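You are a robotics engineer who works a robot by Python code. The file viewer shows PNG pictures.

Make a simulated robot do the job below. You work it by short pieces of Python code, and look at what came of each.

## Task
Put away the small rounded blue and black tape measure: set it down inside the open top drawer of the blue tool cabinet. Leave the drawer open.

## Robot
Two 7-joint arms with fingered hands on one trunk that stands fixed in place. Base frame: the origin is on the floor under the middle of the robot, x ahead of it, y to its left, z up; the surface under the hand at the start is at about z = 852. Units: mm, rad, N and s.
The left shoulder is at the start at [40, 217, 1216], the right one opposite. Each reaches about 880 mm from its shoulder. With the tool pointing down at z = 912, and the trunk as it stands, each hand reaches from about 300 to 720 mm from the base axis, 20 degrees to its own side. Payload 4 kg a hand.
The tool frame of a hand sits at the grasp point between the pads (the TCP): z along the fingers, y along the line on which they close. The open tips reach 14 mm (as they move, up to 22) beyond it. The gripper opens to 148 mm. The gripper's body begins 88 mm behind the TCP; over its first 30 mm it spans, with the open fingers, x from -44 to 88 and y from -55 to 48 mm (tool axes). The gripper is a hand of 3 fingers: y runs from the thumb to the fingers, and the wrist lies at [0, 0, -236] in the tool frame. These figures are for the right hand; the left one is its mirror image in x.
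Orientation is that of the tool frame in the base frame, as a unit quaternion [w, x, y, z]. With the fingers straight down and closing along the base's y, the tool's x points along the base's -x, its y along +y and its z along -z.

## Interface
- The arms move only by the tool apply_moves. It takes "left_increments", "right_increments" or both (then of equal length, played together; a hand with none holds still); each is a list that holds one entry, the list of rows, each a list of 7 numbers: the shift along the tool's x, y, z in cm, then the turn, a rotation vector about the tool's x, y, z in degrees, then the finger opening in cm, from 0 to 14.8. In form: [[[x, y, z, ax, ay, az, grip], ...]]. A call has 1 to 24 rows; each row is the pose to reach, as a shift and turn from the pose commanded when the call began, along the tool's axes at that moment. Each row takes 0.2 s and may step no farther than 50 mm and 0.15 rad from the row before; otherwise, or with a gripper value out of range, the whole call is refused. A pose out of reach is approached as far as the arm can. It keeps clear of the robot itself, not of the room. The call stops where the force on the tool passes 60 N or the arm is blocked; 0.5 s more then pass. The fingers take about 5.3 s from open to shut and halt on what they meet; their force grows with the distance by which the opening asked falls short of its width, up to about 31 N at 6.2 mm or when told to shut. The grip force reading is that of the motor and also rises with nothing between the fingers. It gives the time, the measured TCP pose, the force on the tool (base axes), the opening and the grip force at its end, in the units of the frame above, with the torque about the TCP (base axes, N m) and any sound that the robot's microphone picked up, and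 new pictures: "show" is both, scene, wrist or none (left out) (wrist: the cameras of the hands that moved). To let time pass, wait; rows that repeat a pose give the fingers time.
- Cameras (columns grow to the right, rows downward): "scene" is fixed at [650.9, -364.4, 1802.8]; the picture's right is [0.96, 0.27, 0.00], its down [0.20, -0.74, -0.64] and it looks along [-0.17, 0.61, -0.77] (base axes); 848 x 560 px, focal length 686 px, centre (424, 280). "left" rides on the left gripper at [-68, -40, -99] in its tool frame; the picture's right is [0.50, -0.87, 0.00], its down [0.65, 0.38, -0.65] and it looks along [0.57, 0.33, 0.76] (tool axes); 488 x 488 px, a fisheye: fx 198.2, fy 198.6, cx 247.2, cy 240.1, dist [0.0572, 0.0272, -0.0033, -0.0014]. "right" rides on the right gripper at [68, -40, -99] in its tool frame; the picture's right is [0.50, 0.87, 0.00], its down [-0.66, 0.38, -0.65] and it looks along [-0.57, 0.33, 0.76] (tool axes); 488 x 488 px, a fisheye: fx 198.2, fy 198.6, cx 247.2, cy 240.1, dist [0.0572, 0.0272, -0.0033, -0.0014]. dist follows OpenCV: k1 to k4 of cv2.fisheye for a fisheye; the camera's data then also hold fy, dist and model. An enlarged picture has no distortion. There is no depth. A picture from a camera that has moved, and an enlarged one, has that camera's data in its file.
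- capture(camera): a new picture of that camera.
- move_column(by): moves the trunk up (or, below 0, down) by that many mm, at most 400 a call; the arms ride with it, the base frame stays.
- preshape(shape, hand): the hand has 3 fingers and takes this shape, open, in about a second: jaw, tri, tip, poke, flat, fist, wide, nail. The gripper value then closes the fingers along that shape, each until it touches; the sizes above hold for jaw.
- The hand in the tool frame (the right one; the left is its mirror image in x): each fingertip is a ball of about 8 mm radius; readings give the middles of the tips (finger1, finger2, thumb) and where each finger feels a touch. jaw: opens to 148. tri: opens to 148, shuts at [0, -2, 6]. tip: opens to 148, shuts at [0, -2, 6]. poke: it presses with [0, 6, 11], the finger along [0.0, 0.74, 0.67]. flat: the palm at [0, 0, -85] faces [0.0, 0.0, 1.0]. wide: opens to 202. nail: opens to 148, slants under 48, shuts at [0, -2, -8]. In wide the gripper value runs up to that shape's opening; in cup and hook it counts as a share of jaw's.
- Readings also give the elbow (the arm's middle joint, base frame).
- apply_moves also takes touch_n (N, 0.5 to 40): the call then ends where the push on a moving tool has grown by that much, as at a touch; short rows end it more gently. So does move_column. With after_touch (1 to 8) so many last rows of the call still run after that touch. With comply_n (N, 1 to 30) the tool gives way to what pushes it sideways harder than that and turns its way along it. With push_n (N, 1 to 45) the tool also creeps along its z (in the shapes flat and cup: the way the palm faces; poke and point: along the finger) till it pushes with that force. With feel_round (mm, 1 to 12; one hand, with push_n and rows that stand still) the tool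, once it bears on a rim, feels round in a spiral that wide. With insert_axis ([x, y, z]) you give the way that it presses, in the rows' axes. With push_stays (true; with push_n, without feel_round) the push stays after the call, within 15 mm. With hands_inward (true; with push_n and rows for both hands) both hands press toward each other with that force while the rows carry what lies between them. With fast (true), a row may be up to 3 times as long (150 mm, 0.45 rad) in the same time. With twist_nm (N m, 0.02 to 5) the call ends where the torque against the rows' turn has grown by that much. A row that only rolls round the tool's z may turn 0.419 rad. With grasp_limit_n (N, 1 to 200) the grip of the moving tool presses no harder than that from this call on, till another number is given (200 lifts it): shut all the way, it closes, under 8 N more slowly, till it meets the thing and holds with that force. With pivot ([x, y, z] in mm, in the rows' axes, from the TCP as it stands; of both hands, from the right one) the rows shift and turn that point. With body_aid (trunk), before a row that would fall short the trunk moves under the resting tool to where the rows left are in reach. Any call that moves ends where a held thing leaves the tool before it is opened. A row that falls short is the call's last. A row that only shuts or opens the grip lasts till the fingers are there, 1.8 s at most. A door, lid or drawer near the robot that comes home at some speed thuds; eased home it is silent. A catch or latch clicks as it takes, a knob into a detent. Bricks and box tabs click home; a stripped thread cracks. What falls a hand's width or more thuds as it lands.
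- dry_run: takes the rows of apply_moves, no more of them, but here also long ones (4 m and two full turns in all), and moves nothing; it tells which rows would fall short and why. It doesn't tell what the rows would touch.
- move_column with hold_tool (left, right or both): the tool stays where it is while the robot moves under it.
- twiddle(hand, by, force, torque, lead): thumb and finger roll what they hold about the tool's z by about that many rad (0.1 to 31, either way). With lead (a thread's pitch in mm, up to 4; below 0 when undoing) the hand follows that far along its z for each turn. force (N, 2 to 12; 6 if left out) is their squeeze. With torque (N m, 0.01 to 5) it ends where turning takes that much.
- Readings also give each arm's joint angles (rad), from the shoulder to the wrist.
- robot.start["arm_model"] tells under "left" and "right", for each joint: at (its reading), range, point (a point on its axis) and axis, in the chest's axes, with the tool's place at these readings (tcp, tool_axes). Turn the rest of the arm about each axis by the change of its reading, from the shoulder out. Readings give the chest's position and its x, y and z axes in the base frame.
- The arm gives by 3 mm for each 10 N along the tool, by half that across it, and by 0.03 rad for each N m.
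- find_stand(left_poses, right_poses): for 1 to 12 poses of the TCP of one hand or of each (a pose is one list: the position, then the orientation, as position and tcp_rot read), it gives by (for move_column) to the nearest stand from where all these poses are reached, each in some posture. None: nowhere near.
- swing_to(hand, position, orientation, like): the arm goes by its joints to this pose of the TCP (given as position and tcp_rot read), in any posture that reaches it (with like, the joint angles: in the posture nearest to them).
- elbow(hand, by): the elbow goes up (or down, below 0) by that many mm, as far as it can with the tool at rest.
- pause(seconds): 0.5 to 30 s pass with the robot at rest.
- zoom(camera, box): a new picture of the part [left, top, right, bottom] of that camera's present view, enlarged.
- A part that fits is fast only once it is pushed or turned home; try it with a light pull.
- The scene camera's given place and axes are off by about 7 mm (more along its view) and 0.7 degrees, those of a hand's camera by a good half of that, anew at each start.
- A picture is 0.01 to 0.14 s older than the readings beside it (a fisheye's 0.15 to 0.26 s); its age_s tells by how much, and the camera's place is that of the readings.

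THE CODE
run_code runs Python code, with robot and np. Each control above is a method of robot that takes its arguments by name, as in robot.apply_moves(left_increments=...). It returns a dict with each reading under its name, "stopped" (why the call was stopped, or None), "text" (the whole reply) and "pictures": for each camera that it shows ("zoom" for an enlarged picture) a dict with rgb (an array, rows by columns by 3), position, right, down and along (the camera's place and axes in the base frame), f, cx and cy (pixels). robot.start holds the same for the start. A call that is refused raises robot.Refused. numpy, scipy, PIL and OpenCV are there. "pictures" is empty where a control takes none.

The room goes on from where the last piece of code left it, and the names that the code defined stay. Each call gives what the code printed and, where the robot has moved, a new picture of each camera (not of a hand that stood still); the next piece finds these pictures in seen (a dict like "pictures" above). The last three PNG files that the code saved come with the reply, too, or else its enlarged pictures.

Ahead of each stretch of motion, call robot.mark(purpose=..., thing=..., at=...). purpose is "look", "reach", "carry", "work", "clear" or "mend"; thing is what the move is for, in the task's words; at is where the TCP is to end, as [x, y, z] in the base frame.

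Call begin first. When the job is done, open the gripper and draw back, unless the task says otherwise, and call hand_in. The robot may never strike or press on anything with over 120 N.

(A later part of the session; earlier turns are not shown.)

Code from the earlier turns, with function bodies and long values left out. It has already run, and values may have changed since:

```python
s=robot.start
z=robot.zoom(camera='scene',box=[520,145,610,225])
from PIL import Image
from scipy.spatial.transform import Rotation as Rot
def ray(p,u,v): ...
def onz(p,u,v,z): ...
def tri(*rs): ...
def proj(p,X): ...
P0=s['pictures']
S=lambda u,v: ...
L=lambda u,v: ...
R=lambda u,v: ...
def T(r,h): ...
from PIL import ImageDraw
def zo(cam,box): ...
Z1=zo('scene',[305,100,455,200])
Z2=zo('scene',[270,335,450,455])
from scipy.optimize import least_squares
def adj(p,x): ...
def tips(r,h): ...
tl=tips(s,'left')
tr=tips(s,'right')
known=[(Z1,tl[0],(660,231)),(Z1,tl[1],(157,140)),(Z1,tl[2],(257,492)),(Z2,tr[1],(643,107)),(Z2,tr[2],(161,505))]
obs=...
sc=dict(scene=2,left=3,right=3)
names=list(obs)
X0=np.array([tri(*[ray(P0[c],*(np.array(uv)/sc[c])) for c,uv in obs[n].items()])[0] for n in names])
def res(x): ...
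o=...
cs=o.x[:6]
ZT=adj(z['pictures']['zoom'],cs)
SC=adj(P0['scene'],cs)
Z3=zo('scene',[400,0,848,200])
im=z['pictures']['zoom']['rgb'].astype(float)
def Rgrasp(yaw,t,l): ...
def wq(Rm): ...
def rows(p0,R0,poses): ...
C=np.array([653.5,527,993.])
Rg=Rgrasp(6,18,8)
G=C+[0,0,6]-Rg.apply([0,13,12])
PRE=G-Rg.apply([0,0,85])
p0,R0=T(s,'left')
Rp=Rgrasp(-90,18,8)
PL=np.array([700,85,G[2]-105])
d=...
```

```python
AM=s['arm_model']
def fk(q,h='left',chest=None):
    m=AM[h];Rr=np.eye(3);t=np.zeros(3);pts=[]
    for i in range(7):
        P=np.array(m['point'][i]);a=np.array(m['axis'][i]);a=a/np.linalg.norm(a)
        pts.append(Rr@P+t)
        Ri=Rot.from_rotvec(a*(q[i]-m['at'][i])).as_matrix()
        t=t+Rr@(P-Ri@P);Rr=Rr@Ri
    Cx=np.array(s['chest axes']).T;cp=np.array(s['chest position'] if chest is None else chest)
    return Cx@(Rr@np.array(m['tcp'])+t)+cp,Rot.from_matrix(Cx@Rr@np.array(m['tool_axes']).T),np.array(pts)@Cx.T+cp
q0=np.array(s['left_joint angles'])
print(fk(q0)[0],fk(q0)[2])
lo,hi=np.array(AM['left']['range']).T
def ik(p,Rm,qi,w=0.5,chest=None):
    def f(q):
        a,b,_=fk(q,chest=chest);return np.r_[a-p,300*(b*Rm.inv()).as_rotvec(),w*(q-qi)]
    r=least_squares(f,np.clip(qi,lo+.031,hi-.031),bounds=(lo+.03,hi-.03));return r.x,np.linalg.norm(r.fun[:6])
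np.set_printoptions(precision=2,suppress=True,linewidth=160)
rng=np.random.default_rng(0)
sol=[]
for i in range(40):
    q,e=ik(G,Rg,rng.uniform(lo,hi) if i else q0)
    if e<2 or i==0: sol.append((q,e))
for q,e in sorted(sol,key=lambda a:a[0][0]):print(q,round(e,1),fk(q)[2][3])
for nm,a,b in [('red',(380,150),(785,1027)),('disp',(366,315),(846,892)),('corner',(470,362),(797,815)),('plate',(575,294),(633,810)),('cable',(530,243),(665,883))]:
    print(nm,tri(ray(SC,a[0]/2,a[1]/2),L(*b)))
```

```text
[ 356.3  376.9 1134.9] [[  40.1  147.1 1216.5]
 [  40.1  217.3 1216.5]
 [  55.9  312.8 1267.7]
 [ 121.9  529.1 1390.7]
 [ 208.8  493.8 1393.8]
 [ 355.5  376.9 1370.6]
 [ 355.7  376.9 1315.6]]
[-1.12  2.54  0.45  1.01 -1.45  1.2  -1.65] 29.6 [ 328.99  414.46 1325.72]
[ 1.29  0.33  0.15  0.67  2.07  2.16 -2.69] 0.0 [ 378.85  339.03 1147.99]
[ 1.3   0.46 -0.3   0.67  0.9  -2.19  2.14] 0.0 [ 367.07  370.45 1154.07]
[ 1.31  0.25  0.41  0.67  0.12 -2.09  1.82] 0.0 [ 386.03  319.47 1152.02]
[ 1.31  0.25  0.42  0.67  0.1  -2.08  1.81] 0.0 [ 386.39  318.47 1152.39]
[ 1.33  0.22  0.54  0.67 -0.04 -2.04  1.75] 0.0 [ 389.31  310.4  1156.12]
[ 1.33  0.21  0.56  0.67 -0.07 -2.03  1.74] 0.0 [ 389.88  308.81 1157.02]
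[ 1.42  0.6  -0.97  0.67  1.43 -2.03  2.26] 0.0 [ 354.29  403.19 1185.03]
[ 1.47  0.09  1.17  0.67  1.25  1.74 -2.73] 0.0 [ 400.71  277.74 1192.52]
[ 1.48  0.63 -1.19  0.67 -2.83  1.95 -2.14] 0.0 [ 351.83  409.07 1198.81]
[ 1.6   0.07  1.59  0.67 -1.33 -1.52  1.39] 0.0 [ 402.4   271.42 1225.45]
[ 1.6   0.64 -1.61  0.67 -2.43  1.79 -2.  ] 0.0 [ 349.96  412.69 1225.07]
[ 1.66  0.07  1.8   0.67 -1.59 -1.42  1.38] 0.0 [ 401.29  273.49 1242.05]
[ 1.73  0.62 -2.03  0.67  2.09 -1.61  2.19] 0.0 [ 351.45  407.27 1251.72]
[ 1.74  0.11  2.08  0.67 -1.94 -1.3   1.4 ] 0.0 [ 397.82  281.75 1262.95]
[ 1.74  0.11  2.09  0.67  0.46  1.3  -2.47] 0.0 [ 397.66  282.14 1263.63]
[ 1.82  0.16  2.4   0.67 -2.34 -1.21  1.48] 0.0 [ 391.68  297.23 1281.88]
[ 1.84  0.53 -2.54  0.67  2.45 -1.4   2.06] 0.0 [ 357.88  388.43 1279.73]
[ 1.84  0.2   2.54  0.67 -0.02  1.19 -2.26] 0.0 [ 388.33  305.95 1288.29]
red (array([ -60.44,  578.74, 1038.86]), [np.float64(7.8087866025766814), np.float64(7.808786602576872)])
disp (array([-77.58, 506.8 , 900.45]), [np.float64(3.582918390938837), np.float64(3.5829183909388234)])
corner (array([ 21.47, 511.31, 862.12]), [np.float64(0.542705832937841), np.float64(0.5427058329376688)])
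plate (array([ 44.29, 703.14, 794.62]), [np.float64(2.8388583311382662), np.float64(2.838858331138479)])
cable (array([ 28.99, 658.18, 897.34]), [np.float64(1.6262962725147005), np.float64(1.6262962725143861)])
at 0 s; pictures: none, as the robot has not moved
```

```python
PRE=G-Rg.apply([0,0,100])
cands=[]
for i in range(80):
    q,e=ik(PRE,Rg,rng.uniform(lo,hi))
    if e<1: cands.append(q)
for qi in ([1.6,.64,-1.6,.67,-2.4,1.8,-2.],[1.8,.6,-2.0,.67,-1.9,1.8,-2.],[1.9,.5,-2.4,.67,-1.4,1.8,-2.],[1.5,.6,-1.2,.67,-2.7,1.8,-2.]):
    cands.append(ik(PRE,Rg,np.array(qi))[0])
out=[]
for q in cands:
    tr_=[fk(q0+(q-q0)*u) for u in np.linspace(0,1,21)]
    P=np.array([t[0] for t in tr_]);W=np.array([t[2][5] for t in tr_])
    out.append((np.linalg.norm(np.diff(P,axis=0),axis=1).sum(),q,P[:,1].max(),P[:,2].min(),P[:,2].max(),W[:,1].max()))
out.sort(key=lambda a:a[0])
for a in out[:14]:print(round(a[0]),a[1],np.array(a[2:]).round())
Image.fromarray(zo('left',[0,270,160,430])['rgb']).save('a.png')
Image.fromarray(zo('right',[360,290,488,430])['rgb']).save('b.png')
Image.fromarray(zo('left',[180,250,340,390])['rgb']).save('c.png')
```

```text
609 [ 1.67  0.65 -1.34  0.8  -2.83  2.2  -2.19] [ 575.  961. 1138.  613.]
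609 [ 1.67  0.65 -1.34  0.8  -2.83  2.2  -2.19] [ 575.  961. 1138.  613.]
609 [ 1.7   0.65 -1.43  0.8  -2.74  2.15 -2.15] [ 567.  957. 1138.  612.]
617 [ 1.8   0.65 -1.7   0.8  -2.45  2.01 -2.04] [ 545.  940. 1136.  608.]
648 [ 1.93  0.62 -2.09  0.8  -2.05  1.8  -1.93] [ 514.  912. 1135.  600.]
660 [ 1.96  0.6  -2.19  0.8  -1.94  1.75 -1.91] [ 506.  904. 1135.  598.]
679 [ 2.    0.57 -2.33  0.8  -1.8   1.67 -1.89] [ 496.  893. 1135.  594.]
680 [ 2.    0.57 -2.35  0.8  -1.79  1.67 -1.89] [ 496.  892. 1135.  594.]
706 [ 2.04  0.53 -2.5   0.8  -1.62  1.59 -1.88] [ 484.  879. 1135.  590.]
711 [ 2.05  0.52 -2.54  0.8  -1.58  1.57 -1.88] [ 481.  877. 1135.  590.]
711 [ 2.05  0.52 -2.54  0.8  -1.58  1.57 -1.88] [ 481.  877. 1135.  590.]
769 [ 2.03  0.54 -2.46  0.8   2.44 -1.61  2.22] [ 541.  935. 1194.  591.]
773 [ 2.01  0.57 -2.36  0.8   2.37 -1.66  2.26] [ 558.  950. 1204.  594.]
774 [ 2.    0.57 -2.34  0.8   2.36 -1.67  2.26] [ 561.  953. 1206.  594.]
at 0 s; pictures: a.png, b.png, c.png
```

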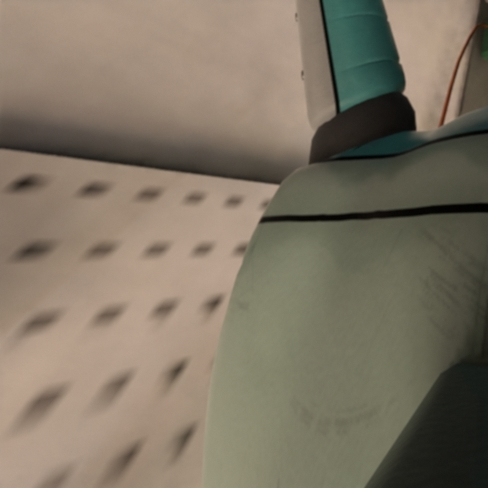

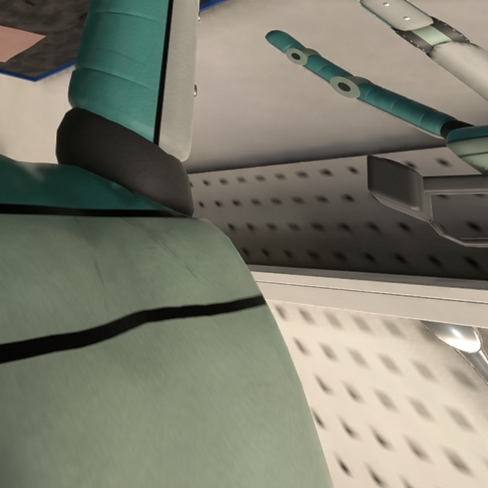

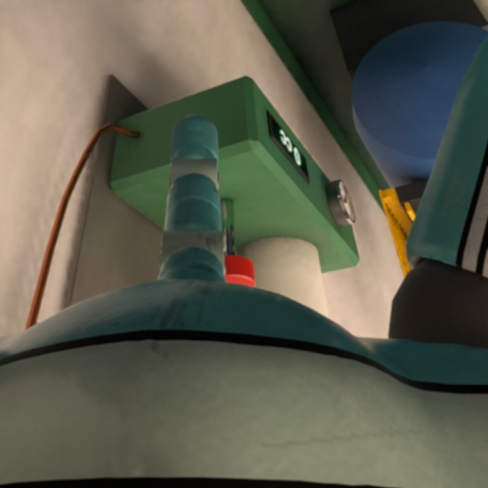

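```python
Zb=zo('right',[360,290,488,430]);Za=zo('left',[0,270,160,430])
def yz(r1,r2):
    A=np.array([r1[1][1:],-r2[1][1:]]).T;t=np.linalg.solve(A,r2[0][1:]-r1[0][1:]);return r1[0]+t[0]*r1[1],r2[0]+t[1]*r2[1]
Z3c=adj(Z3,cs)
print('shelf low',yz(ray(Z3c,763,48),ray(Zb,350,303)),yz(ray(Z3c,763,48),ray(Zb,350,272)))
print('shelf top',yz(ray(Z3c,775,22),ray(Zb,350,310)))
print('peg bottom',yz(ray(Z3c,500,70),ray(Zb,300,162)),yz(ray(Z3c,500,70),ray(Za,140,165)))
print(ray(Zb,487,282),ray(Zb,487,325))
for uv in [(88,48),(78,55)]:
    o_,d_=ray(SC,*uv);print(uv,[o_+d_*(y-o_[1])/d_[1] for y in (550,600,650)])
Image.fromarray(zo('right',[380,340,470,430])['rgb']).save('b.png')
Image.fromarray(zo('scene',[40,0,340,200])['rgb']).save('c.png')
Image.fromarray(zo('left',[10,340,130,460])['rgb']).save('a.png')
q=out[2][1]
for u in np.linspace(0,1,11):
    a,b,c=fk(q0+(q-q0)*u);print(a.round(),c[3].round(),c[5].round())
```

```text
shelf low (array([ 908.21,  548.96, 1315.97]), array([ 570.63,  548.96, 1315.97])) (array([ 918.14,  583.77, 1297.48]), array([ 562.93,  583.77, 1297.48]))
shelf top (array([ 915.07,  573.41, 1322.53]), array([ 582.17,  573.41, 1322.53]))
peg bottom (array([ 756.96,  671.59, 1202.11]), array([ 553.09,  671.59, 1202.11])) (array([ 758.38,  685.03, 1194.33]), array([ 372.48,  685.03, 1194.33]))
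(array([ 383.3,  -59. , 1267.6]), array([0.14, 0.99, 0.05])) (array([ 383.3,  -59. , 1267.6]), array([0.18, 0.98, 0.08]))
(88, 48) [array([-233.35,  550.  , 1093.54]), array([-281.6 ,  600.  , 1054.82]), array([-329.86,  650.  , 1016.11])]
(78, 55) [array([-262.62,  550.  , 1074.16]), array([-312.48,  600.  , 1034.39]), array([-362.33,  650.  ,  994.62])]
[ 356.  377. 1135.] [ 122.  529. 1391.] [ 355.  377. 1371.]
[ 370.  448. 1136.] [  83.  555. 1352.] [ 344.  458. 1370.]
[ 376.  508. 1116.] [  61.  573. 1303.] [ 334.  528. 1347.]
[ 384.  549. 1079.] [  61.  581. 1251.] [ 334.  579. 1308.]
[ 403.  566. 1034.] [  80.  581. 1203.] [ 352.  607. 1261.]
[433. 563. 993.] [ 117.  572. 1167.] [ 389.  611. 1219.]
[473. 545. 964.] [ 166.  554. 1147.] [ 439.  593. 1192.]
[519. 521. 957.] [ 220.  529. 1147.] [ 495.  558. 1188.]
[565. 499. 975.] [ 273.  496. 1168.] [ 549.  510. 1209.]
[ 609.  485. 1022.] [ 316.  458. 1207.] [ 592.  458. 1255.]
[ 643.  479. 1100.] [ 345.  415. 1261.] [ 618.  404. 1322.]
at 0 s; pictures: b.png, c.png, a.png
```

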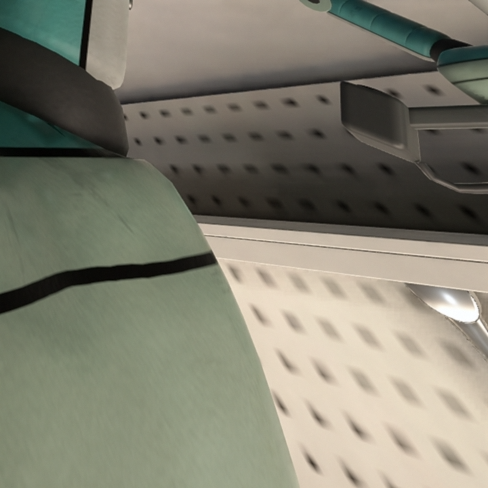

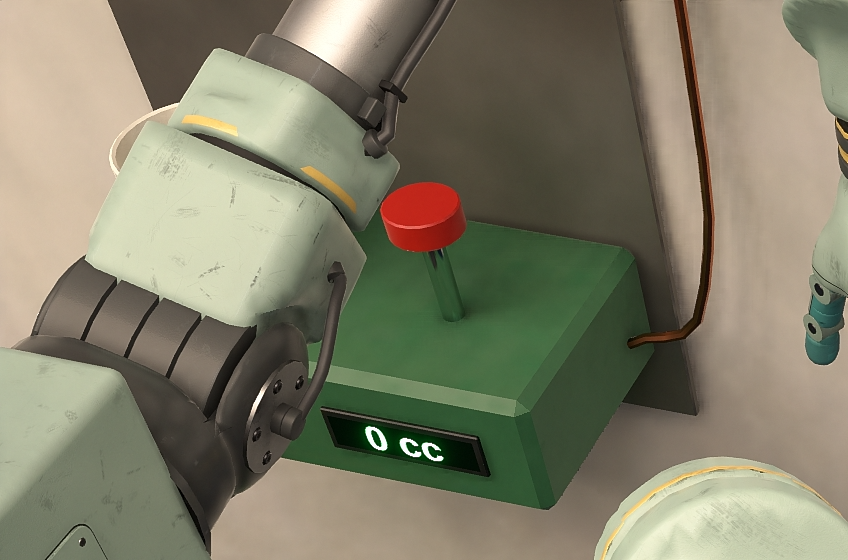

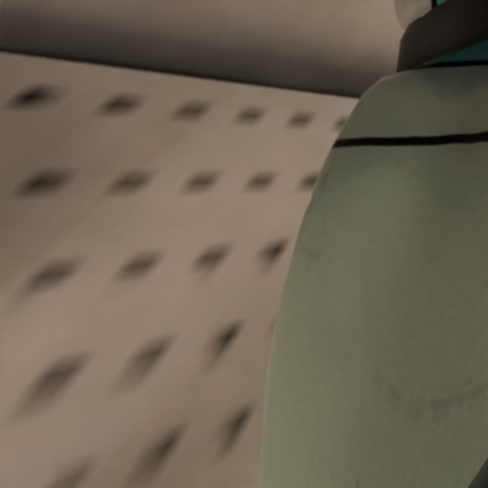

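```python
from scipy.spatial.transform import Slerp
HP=np.array([[-71,41,14],[71,41,14],[0,-82,14],[-68,-40,-99]])
def evalswing(q):
    tr_=[fk(q0+(q-q0)*u) for u in np.linspace(0,1,15)]
    P=np.array([t[0] for t in tr_]);W=np.array([t[2][5] for t in tr_])
    H=np.array([t[0]+t[1].apply(HP) for t in tr_])
    rot=sum((tr_[i][1].inv()*tr_[i+1][1]).magnitude() for i in range(14))
    return np.linalg.norm(np.diff(P,axis=0),axis=1).sum()+np.linalg.norm(P[-1]-PRE),min(P[0,2],P[-1,2])-P[:,2].min(),H[...,2].min(),W[:,1].max(),H[...,1].max(),np.degrees(rot)
out=[]
for x in (400,440,480):
  for y in (380,420):
    for zz in (1100,1130):
      for fr in (0.0,0.5,1.0):
        Rm=Slerp([0,1],Rot.concatenate([R0,Rg]))(fr)
        for qi in ([0.8,1.2,-0.6,1.9,-2.3,1.8,-1.4],[1.5,1.2,-1.3,1.9,-2.2,1.8,-1.4],[2.2,1.2,-2.0,1.9,-2.,1.8,-1.4]):
            q,e=ik(np.array([x,y,zz]),Rm,np.array(qi))
            if e<1 and q[1]<1.45: out.append((evalswing(q),(x,y,zz,fr),q))
out.sort(key=lambda a:a[0][0])
for a in out[:40]:print(np.round(a[0]),a[1],a[2])
for yaw in (-45,-60,-75,-90):
  for j3 in (-1.2,-1.6,-2.0):
    q,e=ik(PL,Rgrasp(yaw,18,8),np.array([1.5,.2,j3,.8,-2.,1.8,-2.5]));print(yaw,q,round(e,1),fk(q)[2][3].round(),fk(q)[2][5].round())
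```

```text
[ 508.   47. 1029.  527.  537.   48.] (440, 420, 1100, 0.0) [ 1.84  1.18 -1.54  1.75 -2.26  2.3  -1.83]
[ 510.   36. 1042.  512.  531.   42.] (400, 420, 1100, 0.0) [ 1.82  1.27 -1.49  1.89 -2.27  2.35 -1.8 ]
[ 510.   28. 1052.  506.  538.   33.] (400, 420, 1100, 0.0) [ 1.54  1.25 -1.12  1.89 -2.49  2.58 -1.95]
[ 510.   40. 1039.  523.  548.   39.] (440, 420, 1100, 0.0) [ 1.6   1.16 -1.21  1.75 -2.5   2.54 -1.98]
[ 513.   60. 1014.  543.  544.   54.] (480, 420, 1100, 0.0) [ 1.85  1.09 -1.59  1.58 -2.25  2.25 -1.87]
[ 517.   53. 1024.  541.  557.   45.] (480, 420, 1100, 0.0) [ 1.64  1.07 -1.27  1.58 -2.51  2.49 -2.02]
[ 517.   65. 1040.  531.  537.   50.] (440, 420, 1130, 0.0) [ 1.95  1.16 -1.59  1.71 -2.26  2.37 -1.88]
[ 518.   52. 1054.  516.  531.   44.] (400, 420, 1130, 0.0) [ 1.94  1.25 -1.55  1.86 -2.28  2.44 -1.86]
[ 520.   45. 1064.  512.  540.   36.] (400, 420, 1130, 0.0) [ 1.7   1.23 -1.24  1.86 -2.5   2.65 -2.01]
[ 520.   55. 1025.  509.  537.   48.] (440, 420, 1100, 0.5) [ 1.89  1.16 -1.61  1.87 -2.39  2.32 -1.7 ]
[ 520.   58. 1050.  528.  548.   41.] (440, 420, 1130, 0.0) [ 1.73  1.15 -1.3   1.71 -2.5   2.6  -2.04]
[ 521.   48. 1035.  506.  548.   39.] (440, 420, 1100, 0.5) [ 1.66  1.15 -1.3   1.87 -2.63  2.56 -1.87]
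[ 523.   67. 1011.  525.  543.   54.] (480, 420, 1100, 0.5) [ 1.89  1.07 -1.64  1.71 -2.37  2.26 -1.73]
[ 523.   44. 1038.  495.  531.   42.] (400, 420, 1100, 0.5) [ 1.89  1.25 -1.57  2.02 -2.41  2.39 -1.68]
[ 523.   37. 1047.  490.  540.   33.] (400, 420, 1100, 0.5) [ 1.63  1.23 -1.24  2.02 -2.62  2.62 -1.85]
[ 524.   79. 1024.  546.  544.   56.] (480, 420, 1130, 0.0) [ 1.94  1.06 -1.63  1.54 -2.25  2.32 -1.93]
[ 524.   48. 1025.  513.  524.   51.] (440, 380, 1100, 0.0) [ 1.82  1.13 -1.52  1.82 -2.22  2.28 -1.68]
[ 524.   38. 1037.  498.  516.   45.] (400, 380, 1100, 0.0) [ 1.81  1.21 -1.47  1.97 -2.22  2.32 -1.64]
[ 525.   59. 1022.  523.  556.   45.] (480, 420, 1100, 0.5) [ 1.68  1.06 -1.35  1.71 -2.63  2.5  -1.9 ]
[ 527.   71. 1035.  546.  557.   48.] (480, 420, 1130, 0.0) [ 1.76  1.05 -1.35  1.54 -2.5   2.54 -2.07]
[ 528.   33. 1045.  494.  522.   37.] (400, 380, 1100, 0.0) [ 1.54  1.18 -1.12  1.97 -2.45  2.57 -1.8 ]
[ 529.   73. 1036.  514.  536.   50.] (440, 420, 1130, 0.5) [ 2.    1.14 -1.66  1.83 -2.38  2.38 -1.76]
[ 530.   44. 1033.  511.  532.   42.] (440, 380, 1100, 0.0) [ 1.59  1.1  -1.2   1.82 -2.47  2.53 -1.84]
[ 530.   63. 1007.  529.  521.   62.] (440, 420, 1100, 0.0) [ 2.24  1.14 -2.09  1.75 -1.95  1.98 -1.68]
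[ 530.   66. 1045.  511.  547.   42.] (440, 420, 1130, 0.5) [ 1.8   1.13 -1.39  1.83 -2.61  2.61 -1.92]
[ 531.   55. 1050.  502.  517.   47.] (400, 380, 1130, 0.0) [ 1.91  1.19 -1.51  1.93 -2.22  2.4  -1.7 ]
[ 531.   61. 1049.  500.  531.   45.] (400, 420, 1130, 0.5) [ 2.01  1.22 -1.63  1.98 -2.4   2.46 -1.74]
[ 532.   60. 1011.  529.  531.   56.] (480, 380, 1100, 0.0) [ 1.83  1.04 -1.56  1.65 -2.22  2.25 -1.74]
[ 532.   66. 1037.  517.  524.   53.] (440, 380, 1130, 0.0) [ 1.92  1.11 -1.56  1.78 -2.22  2.35 -1.74]
[ 532.   54. 1058.  496.  540.   36.] (400, 420, 1130, 0.5) [ 1.79  1.22 -1.35  1.98 -2.61  2.68 -1.91]
[ 533.   85. 1021.  528.  543.   56.] (480, 420, 1130, 0.5) [ 1.98  1.05 -1.69  1.67 -2.36  2.32 -1.79]
[ 533.   51. 1021.  517.  519.   56.] (400, 420, 1100, 0.0) [ 2.3   1.24 -2.1   1.89 -1.99  2.05 -1.65]
[534.  76. 991. 542. 524.  67.] (480, 420, 1100, 0.0) [ 2.17  1.04 -2.08  1.58 -1.91  1.94 -1.73]
[ 534.   78. 1031.  527.  555.   47.] (480, 420, 1130, 0.5) [ 1.8   1.05 -1.42  1.67 -2.61  2.55 -1.95]
[ 535.   50. 1057.  499.  523.   39.] (400, 380, 1130, 0.0) [ 1.69  1.17 -1.21  1.93 -2.44  2.63 -1.85]
[ 537.   61. 1045.  515.  533.   45.] (440, 380, 1130, 0.0) [ 1.72  1.09 -1.28  1.78 -2.46  2.59 -1.89]
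[ 538.   55. 1020.  528.  542.   48.] (480, 380, 1100, 0.0) [ 1.63  1.02 -1.26  1.65 -2.48  2.49 -1.9 ]
[ 539.   80. 1019.  532.  520.   64.] (440, 420, 1130, 0.0) [ 2.31  1.11 -2.11  1.71 -1.94  2.05 -1.74]
[ 540.   58. 1019.  500.  524.   52.] (440, 380, 1100, 0.5) [ 1.88  1.09 -1.6   1.93 -2.35  2.32 -1.56]
[ 540.   58. 1025.  494.  548.   43.] (440, 420, 1100, 1.0) [ 1.75  1.12 -1.44  1.98 -2.76  2.59 -1.76]
-45 [ 1.39  0.09 -1.5   0.82 -2.52  1.59 -2.06] 0.0 [ 401.  220. 1152.] [ 626.   57. 1123.]
-45 [ 1.44  0.09 -1.65  0.82 -2.36  1.51 -2.  ] 0.0 [ 403.  220. 1167.] [ 626.   57. 1123.]
-45 [ 1.5   0.08 -1.81  0.82 -2.19  1.42 -1.95] 0.0 [ 405.  218. 1183.] [ 626.   57. 1123.]
-60 [ 1.38  0.16 -1.48  0.91 -2.47  1.52 -2.28] 0.0 [ 399.  245. 1148.] [ 621.   77. 1123.]
-60 [ 1.43  0.16 -1.63  0.91 -2.32  1.43 -2.22] 0.0 [ 402.  245. 1165.] [ 621.   77. 1123.]
-60 [ 1.49  0.15 -1.78  0.91 -2.16  1.34 -2.16] 0.0 [ 404.  243. 1182.] [ 621.   77. 1123.]
-75 [ 1.37  0.2  -1.46  0.95 -2.39  1.45 -2.54] 0.0 [ 397.  262. 1146.] [ 622.   98. 1123.]
-75 [ 1.42  0.21 -1.6   0.95 -2.24  1.37 -2.48] 0.0 [ 400.  263. 1163.] [ 622.   98. 1123.]
-75 [ 1.48  0.2  -1.75  0.95 -2.09  1.27 -2.43] 0.0 [ 402.  261. 1180.] [ 622.   98. 1123.]
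-90 [ 1.36  0.23 -1.44  0.93 -2.28  1.4  -2.85] 0.0 [ 395.  271. 1145.] [ 628.  118. 1123.]
-90 [ 1.42  0.23 -1.58  0.93 -2.14  1.32 -2.8 ] 0.0 [ 398.  272. 1160.] [ 628.  118. 1123.]
-90 [ 1.47  0.23 -1.72  0.93 -1.99  1.23 -2.76] 0.0 [ 400.  271. 1176.] [ 628.  118. 1123.]
at 0 s; pictures: none, as the robot has not moved
```

```python
for nm,cam,box in [('a','left',[0,330,158,488]),('b','right',[380,320,488,450])]:
    Z=zo(cam,box);im=Image.fromarray(Z['rgb']).resize((976,976));dr=ImageDraw.Draw(im)
    for x in (200,250,300,350,400,450,500,550):
        u,v=2*proj(Z,[x,570,1305]);print(cam,x,u,v);dr.ellipse([u-4,v-4,u+4,v+4],outline='red');dr.text((u+5,v),str(x),fill='red')
    im.save(nm+'.png')
```

```text
left 200 932.3012593131058 837.6918705256979
left 250 729.0892840353279 942.8388843194247
left 300 401.7353745078707 1112.220073560185
left 350 -213.54582167250442 1430.5821205476468
left 400 -1794.8338240735113 2248.7805125126692
left 450 -14924.053928012952 9042.170938853167
left 500 8108.658879985531 -2875.537001434769
left 550 4454.33430856955 -984.6970763161917
right 200 4815.338502984567 858.6248701064999
right 250 3251.533038795664 730.6364362780678
right 300 2368.8957530434623 658.3976786902781
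right 350 1801.9630095055657 611.9975121778107
right 400 1407.0485635901655 579.6760485518016
right 450 1116.1747857478335 555.869711945152
right 500 893.0126820224905 537.6051842914651
right 550 716.3836906137651 523.1491227820345
at 0 s; pictures: a.png, b.png
```

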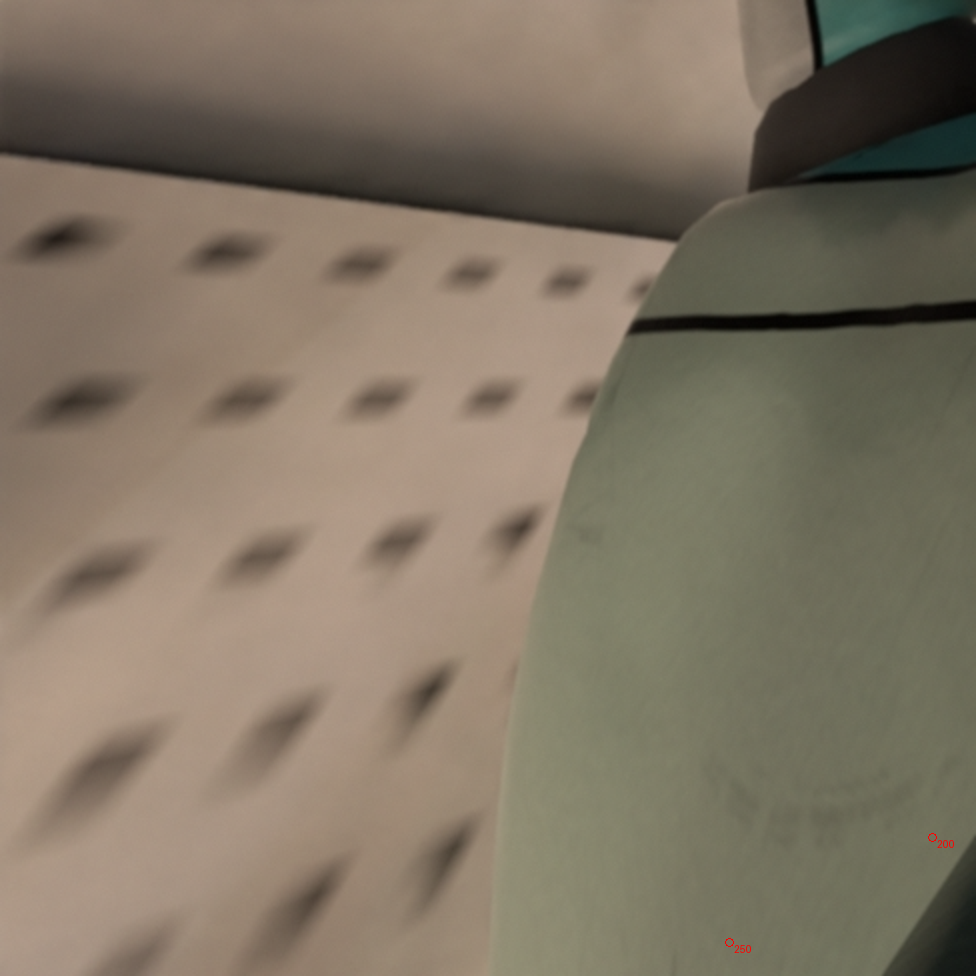

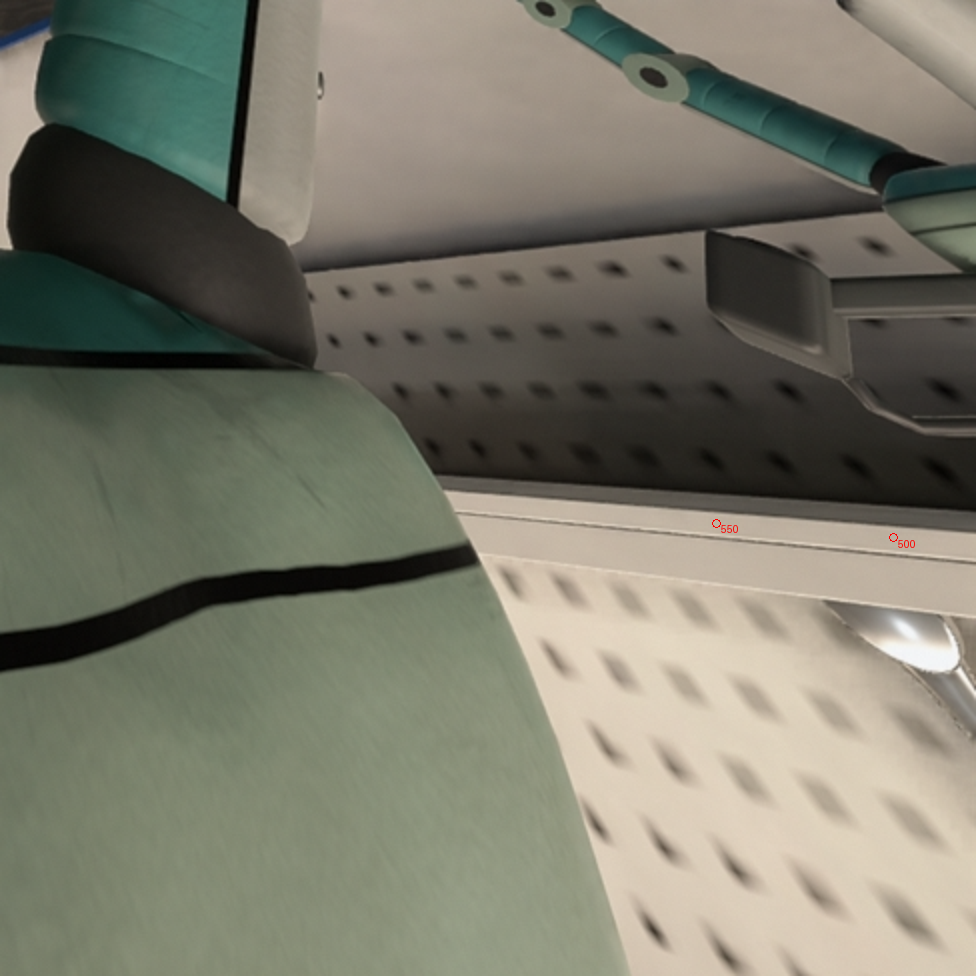

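```python
out=[]
for x in (360,380,400):
  for y in (380,400):
    for zz in (1085,1100):
      for fr in (0.4,0.7,1.0):
        Rm=Slerp([0,1],Rot.concatenate([R0,Rg]))(fr)
        for qi in ([1.3,1.2,-1.1,2.1,-2.3,2.2,-1.4],[1.7,1.2,-1.4,2.1,-2.3,2.2,-1.4]):
            q,e=ik(np.array([x,y,zz]),Rm,np.array(qi))
            ev=evalswing(q)
            if e<1 and ev[3]<482 and ev[1]<40: out.append((ev,(x,y,zz,fr),q))
out.sort(key=lambda a:a[0][0])
for a in out[:30]:print(np.round(a[0]),a[1],a[2])
```

```text
[ 529.   28. 1041.  479.  524.   35.] (380, 400, 1085, 0.4) [ 1.63  1.26 -1.28  2.11 -2.48  2.5  -1.67]
[ 530.   35. 1048.  482.  524.   36.] (380, 400, 1100, 0.4) [ 1.7   1.25 -1.31  2.1  -2.48  2.54 -1.71]
[ 533.   23. 1046.  472.  520.   32.] (360, 400, 1085, 0.4) [ 1.61  1.3  -1.24  2.18 -2.46  2.52 -1.66]
[ 534.   30. 1054.  474.  520.   33.] (360, 400, 1100, 0.4) [ 1.68  1.29 -1.27  2.16 -2.47  2.56 -1.7 ]
[ 536.   34. 1048.  479.  518.   39.] (360, 400, 1100, 0.4) [ 1.86  1.3  -1.49  2.16 -2.35  2.43 -1.61]
[ 536.   27. 1040.  477.  517.   38.] (360, 400, 1085, 0.4) [ 1.81  1.31 -1.47  2.18 -2.35  2.38 -1.57]
[ 539.   39. 1031.  481.  529.   39.] (400, 400, 1085, 0.7) [ 1.7   1.2  -1.39  2.11 -2.58  2.52 -1.64]
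[ 541.   37. 1044.  478.  517.   38.] (380, 380, 1100, 0.4) [ 1.7   1.21 -1.3   2.12 -2.46  2.54 -1.63]
[ 541.   31. 1037.  475.  517.   37.] (380, 380, 1085, 0.4) [ 1.63  1.22 -1.28  2.14 -2.46  2.5  -1.6 ]
[ 541.   34. 1032.  479.  514.   43.] (380, 380, 1085, 0.4) [ 1.8   1.23 -1.48  2.14 -2.34  2.36 -1.51]
[ 542.   34. 1036.  473.  526.   37.] (380, 400, 1085, 0.7) [ 1.69  1.23 -1.36  2.18 -2.57  2.54 -1.62]
[ 543.   38. 1031.  477.  522.   42.] (380, 400, 1085, 0.7) [ 1.85  1.24 -1.55  2.18 -2.46  2.41 -1.52]
[ 544.   33. 1050.  470.  513.   36.] (360, 380, 1100, 0.4) [ 1.69  1.25 -1.27  2.19 -2.44  2.56 -1.61]
[ 544.   26. 1042.  468.  512.   35.] (360, 380, 1085, 0.4) [ 1.62  1.25 -1.24  2.21 -2.44  2.52 -1.58]
[ 545.   36. 1044.  474.  510.   41.] (360, 380, 1100, 0.4) [ 1.85  1.26 -1.47  2.19 -2.33  2.42 -1.52]
[ 545.   30. 1036.  472.  510.   40.] (360, 380, 1085, 0.4) [ 1.8   1.27 -1.46  2.21 -2.33  2.38 -1.49]
[ 547.   30. 1039.  466.  522.   35.] (360, 400, 1085, 0.7) [ 1.68  1.27 -1.33  2.24 -2.57  2.57 -1.61]
[ 547.   37. 1049.  469.  522.   36.] (360, 400, 1100, 0.7) [ 1.76  1.26 -1.37  2.23 -2.56  2.61 -1.65]
[ 548.   34. 1036.  470.  519.   40.] (360, 400, 1085, 0.7) [ 1.85  1.28 -1.54  2.24 -2.45  2.44 -1.51]
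[ 554.   37. 1032.  470.  519.   39.] (380, 380, 1085, 0.7) [ 1.7   1.19 -1.37  2.2  -2.55  2.55 -1.55]
[ 558.   40. 1044.  465.  515.   38.] (360, 380, 1100, 0.7) [ 1.76  1.22 -1.37  2.25 -2.53  2.61 -1.56]
[ 559.   33. 1037.  463.  515.   37.] (360, 380, 1085, 0.7) [ 1.69  1.22 -1.34  2.27 -2.54  2.57 -1.53]
[ 559.   36. 1032.  466.  511.   42.] (360, 380, 1085, 0.7) [ 1.85  1.23 -1.53  2.27 -2.43  2.44 -1.43]
[ 563.   38. 1027.  461.  524.   39.] (360, 400, 1085, 1.0) [ 1.77  1.24 -1.45  2.3  -2.66  2.62 -1.56]
at 0 s; pictures: none, as the robot has not moved
```

```python
Rm=Slerp([0,1],Rot.concatenate([R0,Rg]))(0.4)
SW=np.array([382,402,1092.])
qs,e=ik(SW,Rm,np.array([1.75,1.26,-1.4,2.09,-2.42,2.43,-1.64]));print(qs,e,np.round(evalswing(qs)))
robot.mark(purpose='reach',thing='tape measure',at=[float(v) for v in G])
r=robot.swing_to(hand='left',position=SW.tolist(),orientation=wq(Rm),like=qs.tolist())
print(r['text'])
p1,R1=T(r,'left')
d=robot.dry_run(left_increments=[rows(p1,R1,[(PRE,Rg,85),(G,Rg,85),(G+[0,0,70],Rg,45),([685,280,G[2]+70],Rgrasp(-45,18,8),45),(PL+[0,0,150],Rgrasp(-80,18,8),45),(PL,Rgrasp(-80,18,8),45)])])
print(d['text'])
```

```text
[ 1.75  1.26 -1.4   2.09 -2.41  2.44 -1.65] 2.1713224184173657e-05 [ 528.   33. 1041.  484.  523.   38.]
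time: 5.7
left_position: [382.4, 402.1, 1091.8]
left_tcp_rot: [0.025, -0.018, 0.998, 0.063]
left_ft_force: [-0.5, -0.6, -0.7]
left_wrist_torque: [0.02, -0.02, -0.02]
left_finger_gap: 147.8
left_finger_force: 0.2
left_shape: jaw
left_fingertips: [[-70.5, 40.9, 6.1], [70.4, 40.8, 5.8], [0.0, -81.7, 5.3]]
left_joint angles: [1.772, 1.267, -1.41, 2.112, -2.407, 2.449, -1.637]
left_elbow: [175.1, 553.3, 1249.3]
right_position: [451.7, -19.2, 1167.4]
right_tcp_rot: [-0.002, 0.0, 1.0, 0.0]
right_ft_force: [-0.4, 0.5, -0.2]
right_wrist_torque: [0.01, 0.0, -0.01]
right_finger_gap: 148.0
right_finger_force: 0.2
right_shape: jaw
right_fingertips: [[71.1, 41.2, 6.0], [-70.8, 40.9, 6.6], [0.5, -81.7, 6.0]]
right_joint angles: [1.908, 0.267, -1.429, 1.63, -2.012, 2.215, 2.206]
right_elbow: [376.7, -284.9, 1340.2]
trunk travel left (down, up): [-386.0, 119.0]
chest position: [5.0, 2.7, 1216.2]
chest axes: [[1.0, 0.0, -0.0041], [0.0, 1.0, -0.0016], [0.0041, 0.0016, 1.0]]
every row is in reach
left fingertips at the last pose, as now bent (base frame): [[748.0, 20.0, 917.0], [730.0, 160.0, 898.0], [623.0, 70.0, 870.0]]
at 6 s; pictures: scene, left
```

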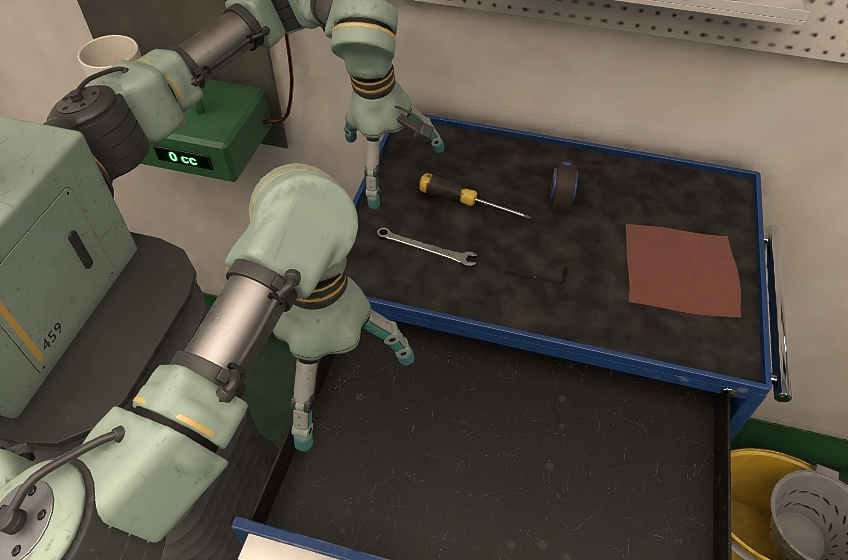

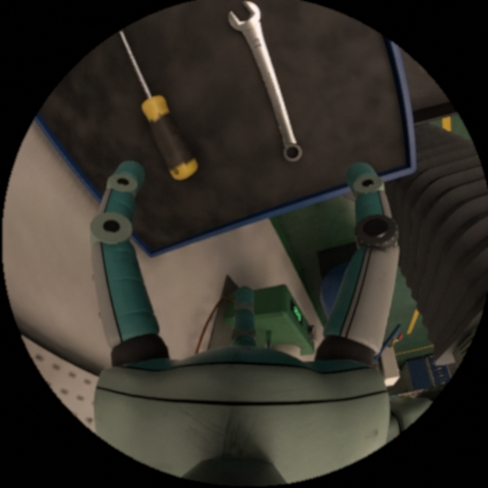

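```python
L1=seen['left']
def seg(pa,Ra,pb,Rb,ga,gb,n):
    sl=Slerp([0,1],Rot.concatenate([Ra,Rb]));o=[]
    for i in range(1,n+1):
        u=i/n;e=u*u*(3-2*u)
        o.append((pa+(pb-pa)*e,sl(e),ga+(gb-ga)*u))
    return o
PRE=G-Rg.apply([0,0,70])
r=robot.apply_moves(left_increments=[rows(p1,R1,seg(p1,R1,PRE,Rg,148,82,13))],show='both')
print(r['text'])
```

```text
time: 9.0
left_position: [646.0, 488.0, 1071.9]
left_tcp_rot: [0.058, -0.038, 0.985, 0.159]
left_ft_force: [0.0, -0.2, 0.2]
left_wrist_torque: [0.0, 0.01, 0.0]
left_finger_gap: 65.4
left_finger_force: 0.1
left_shape: jaw
left_fingertips: [[-31.5, 18.0, 4.4], [32.1, 18.7, 4.4], [0.3, -41.2, 5.2]]
left_joint angles: [1.731, 0.682, -1.62, 0.836, -2.512, 1.995, -2.028]
left_elbow: [335.3, 425.8, 1262.2]
right_position: [451.6, -19.1, 1167.5]
right_tcp_rot: [-0.001, 0.0, 1.0, 0.0]
right_ft_force: [-0.2, 0.1, -0.2]
right_wrist_torque: [0.01, -0.01, 0.04]
right_finger_gap: 148.0
right_finger_force: 0.1
right_shape: jaw
right_fingertips: [[71.1, 41.2, 6.0], [-70.8, 40.9, 6.6], [0.5, -81.7, 6.0]]
right_joint angles: [1.911, 0.267, -1.428, 1.634, -2.012, 2.217, 2.21]
right_elbow: [376.7, -284.9, 1340.2]
left joints allow a turn about the tool's z of: [1.047, -5.061]
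trunk travel left (down, up): [-386.0, 119.0]
chest position: [6.5, 1.2, 1214.4]
chest axes: [[1.0, 0.0, -0.0051], [0.0, 1.0, -0.0014], [0.0051, 0.0014, 1.0]]
at 9 s; pictures: scene, left
```

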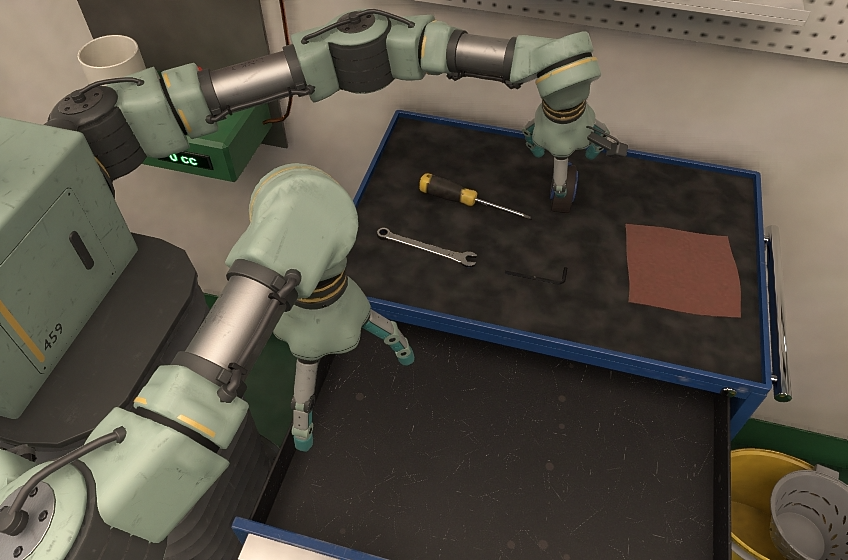

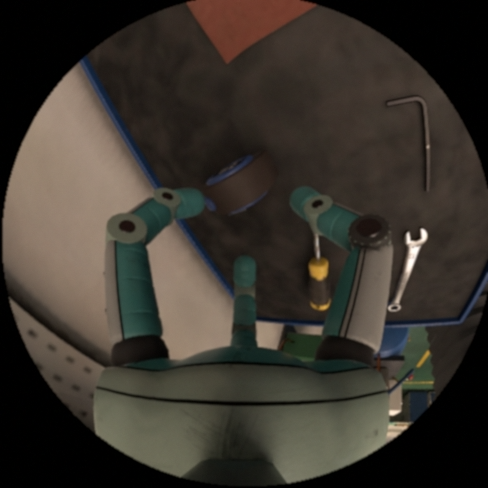

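```python
r2=r
c=robot.zoom(camera='left',box=[185,130,295,240]);print(c['text'])
ZL=c['pictures']['zoom']
Image.fromarray((255*(ZL['rgb']/255)**0.7).astype(np.uint8)).resize((976,976),Image.LANCZOS).save('a.png')
ZS=zo('scene',[490,110,650,225]);Image.fromarray(ZS['rgb']).save('b.png')
L2=seen['left'];Image.fromarray(L2['rgb']).resize((1464,1464),Image.LANCZOS).save('c.png')
for X in tips(r2,'left'):print(X,proj(adj(ZS,cs),X),3*proj(L2,X))
print(2*proj(ZL,C))
```

```text
3.96 times; it has an f, cx and cy of its own
[ 675.97  508.21 1077.29] [498.43 225.04] [590.28 614.1 ]
[ 612.91  505.29 1069.47] [300.98 215.8 ] [741.9  797.67]
[ 650.08  450.64 1054.24] [383.16 381.29] [916.92 604.52]
[477.56 520.76]
at 9 s; pictures: a.png, b.png, c.png
```

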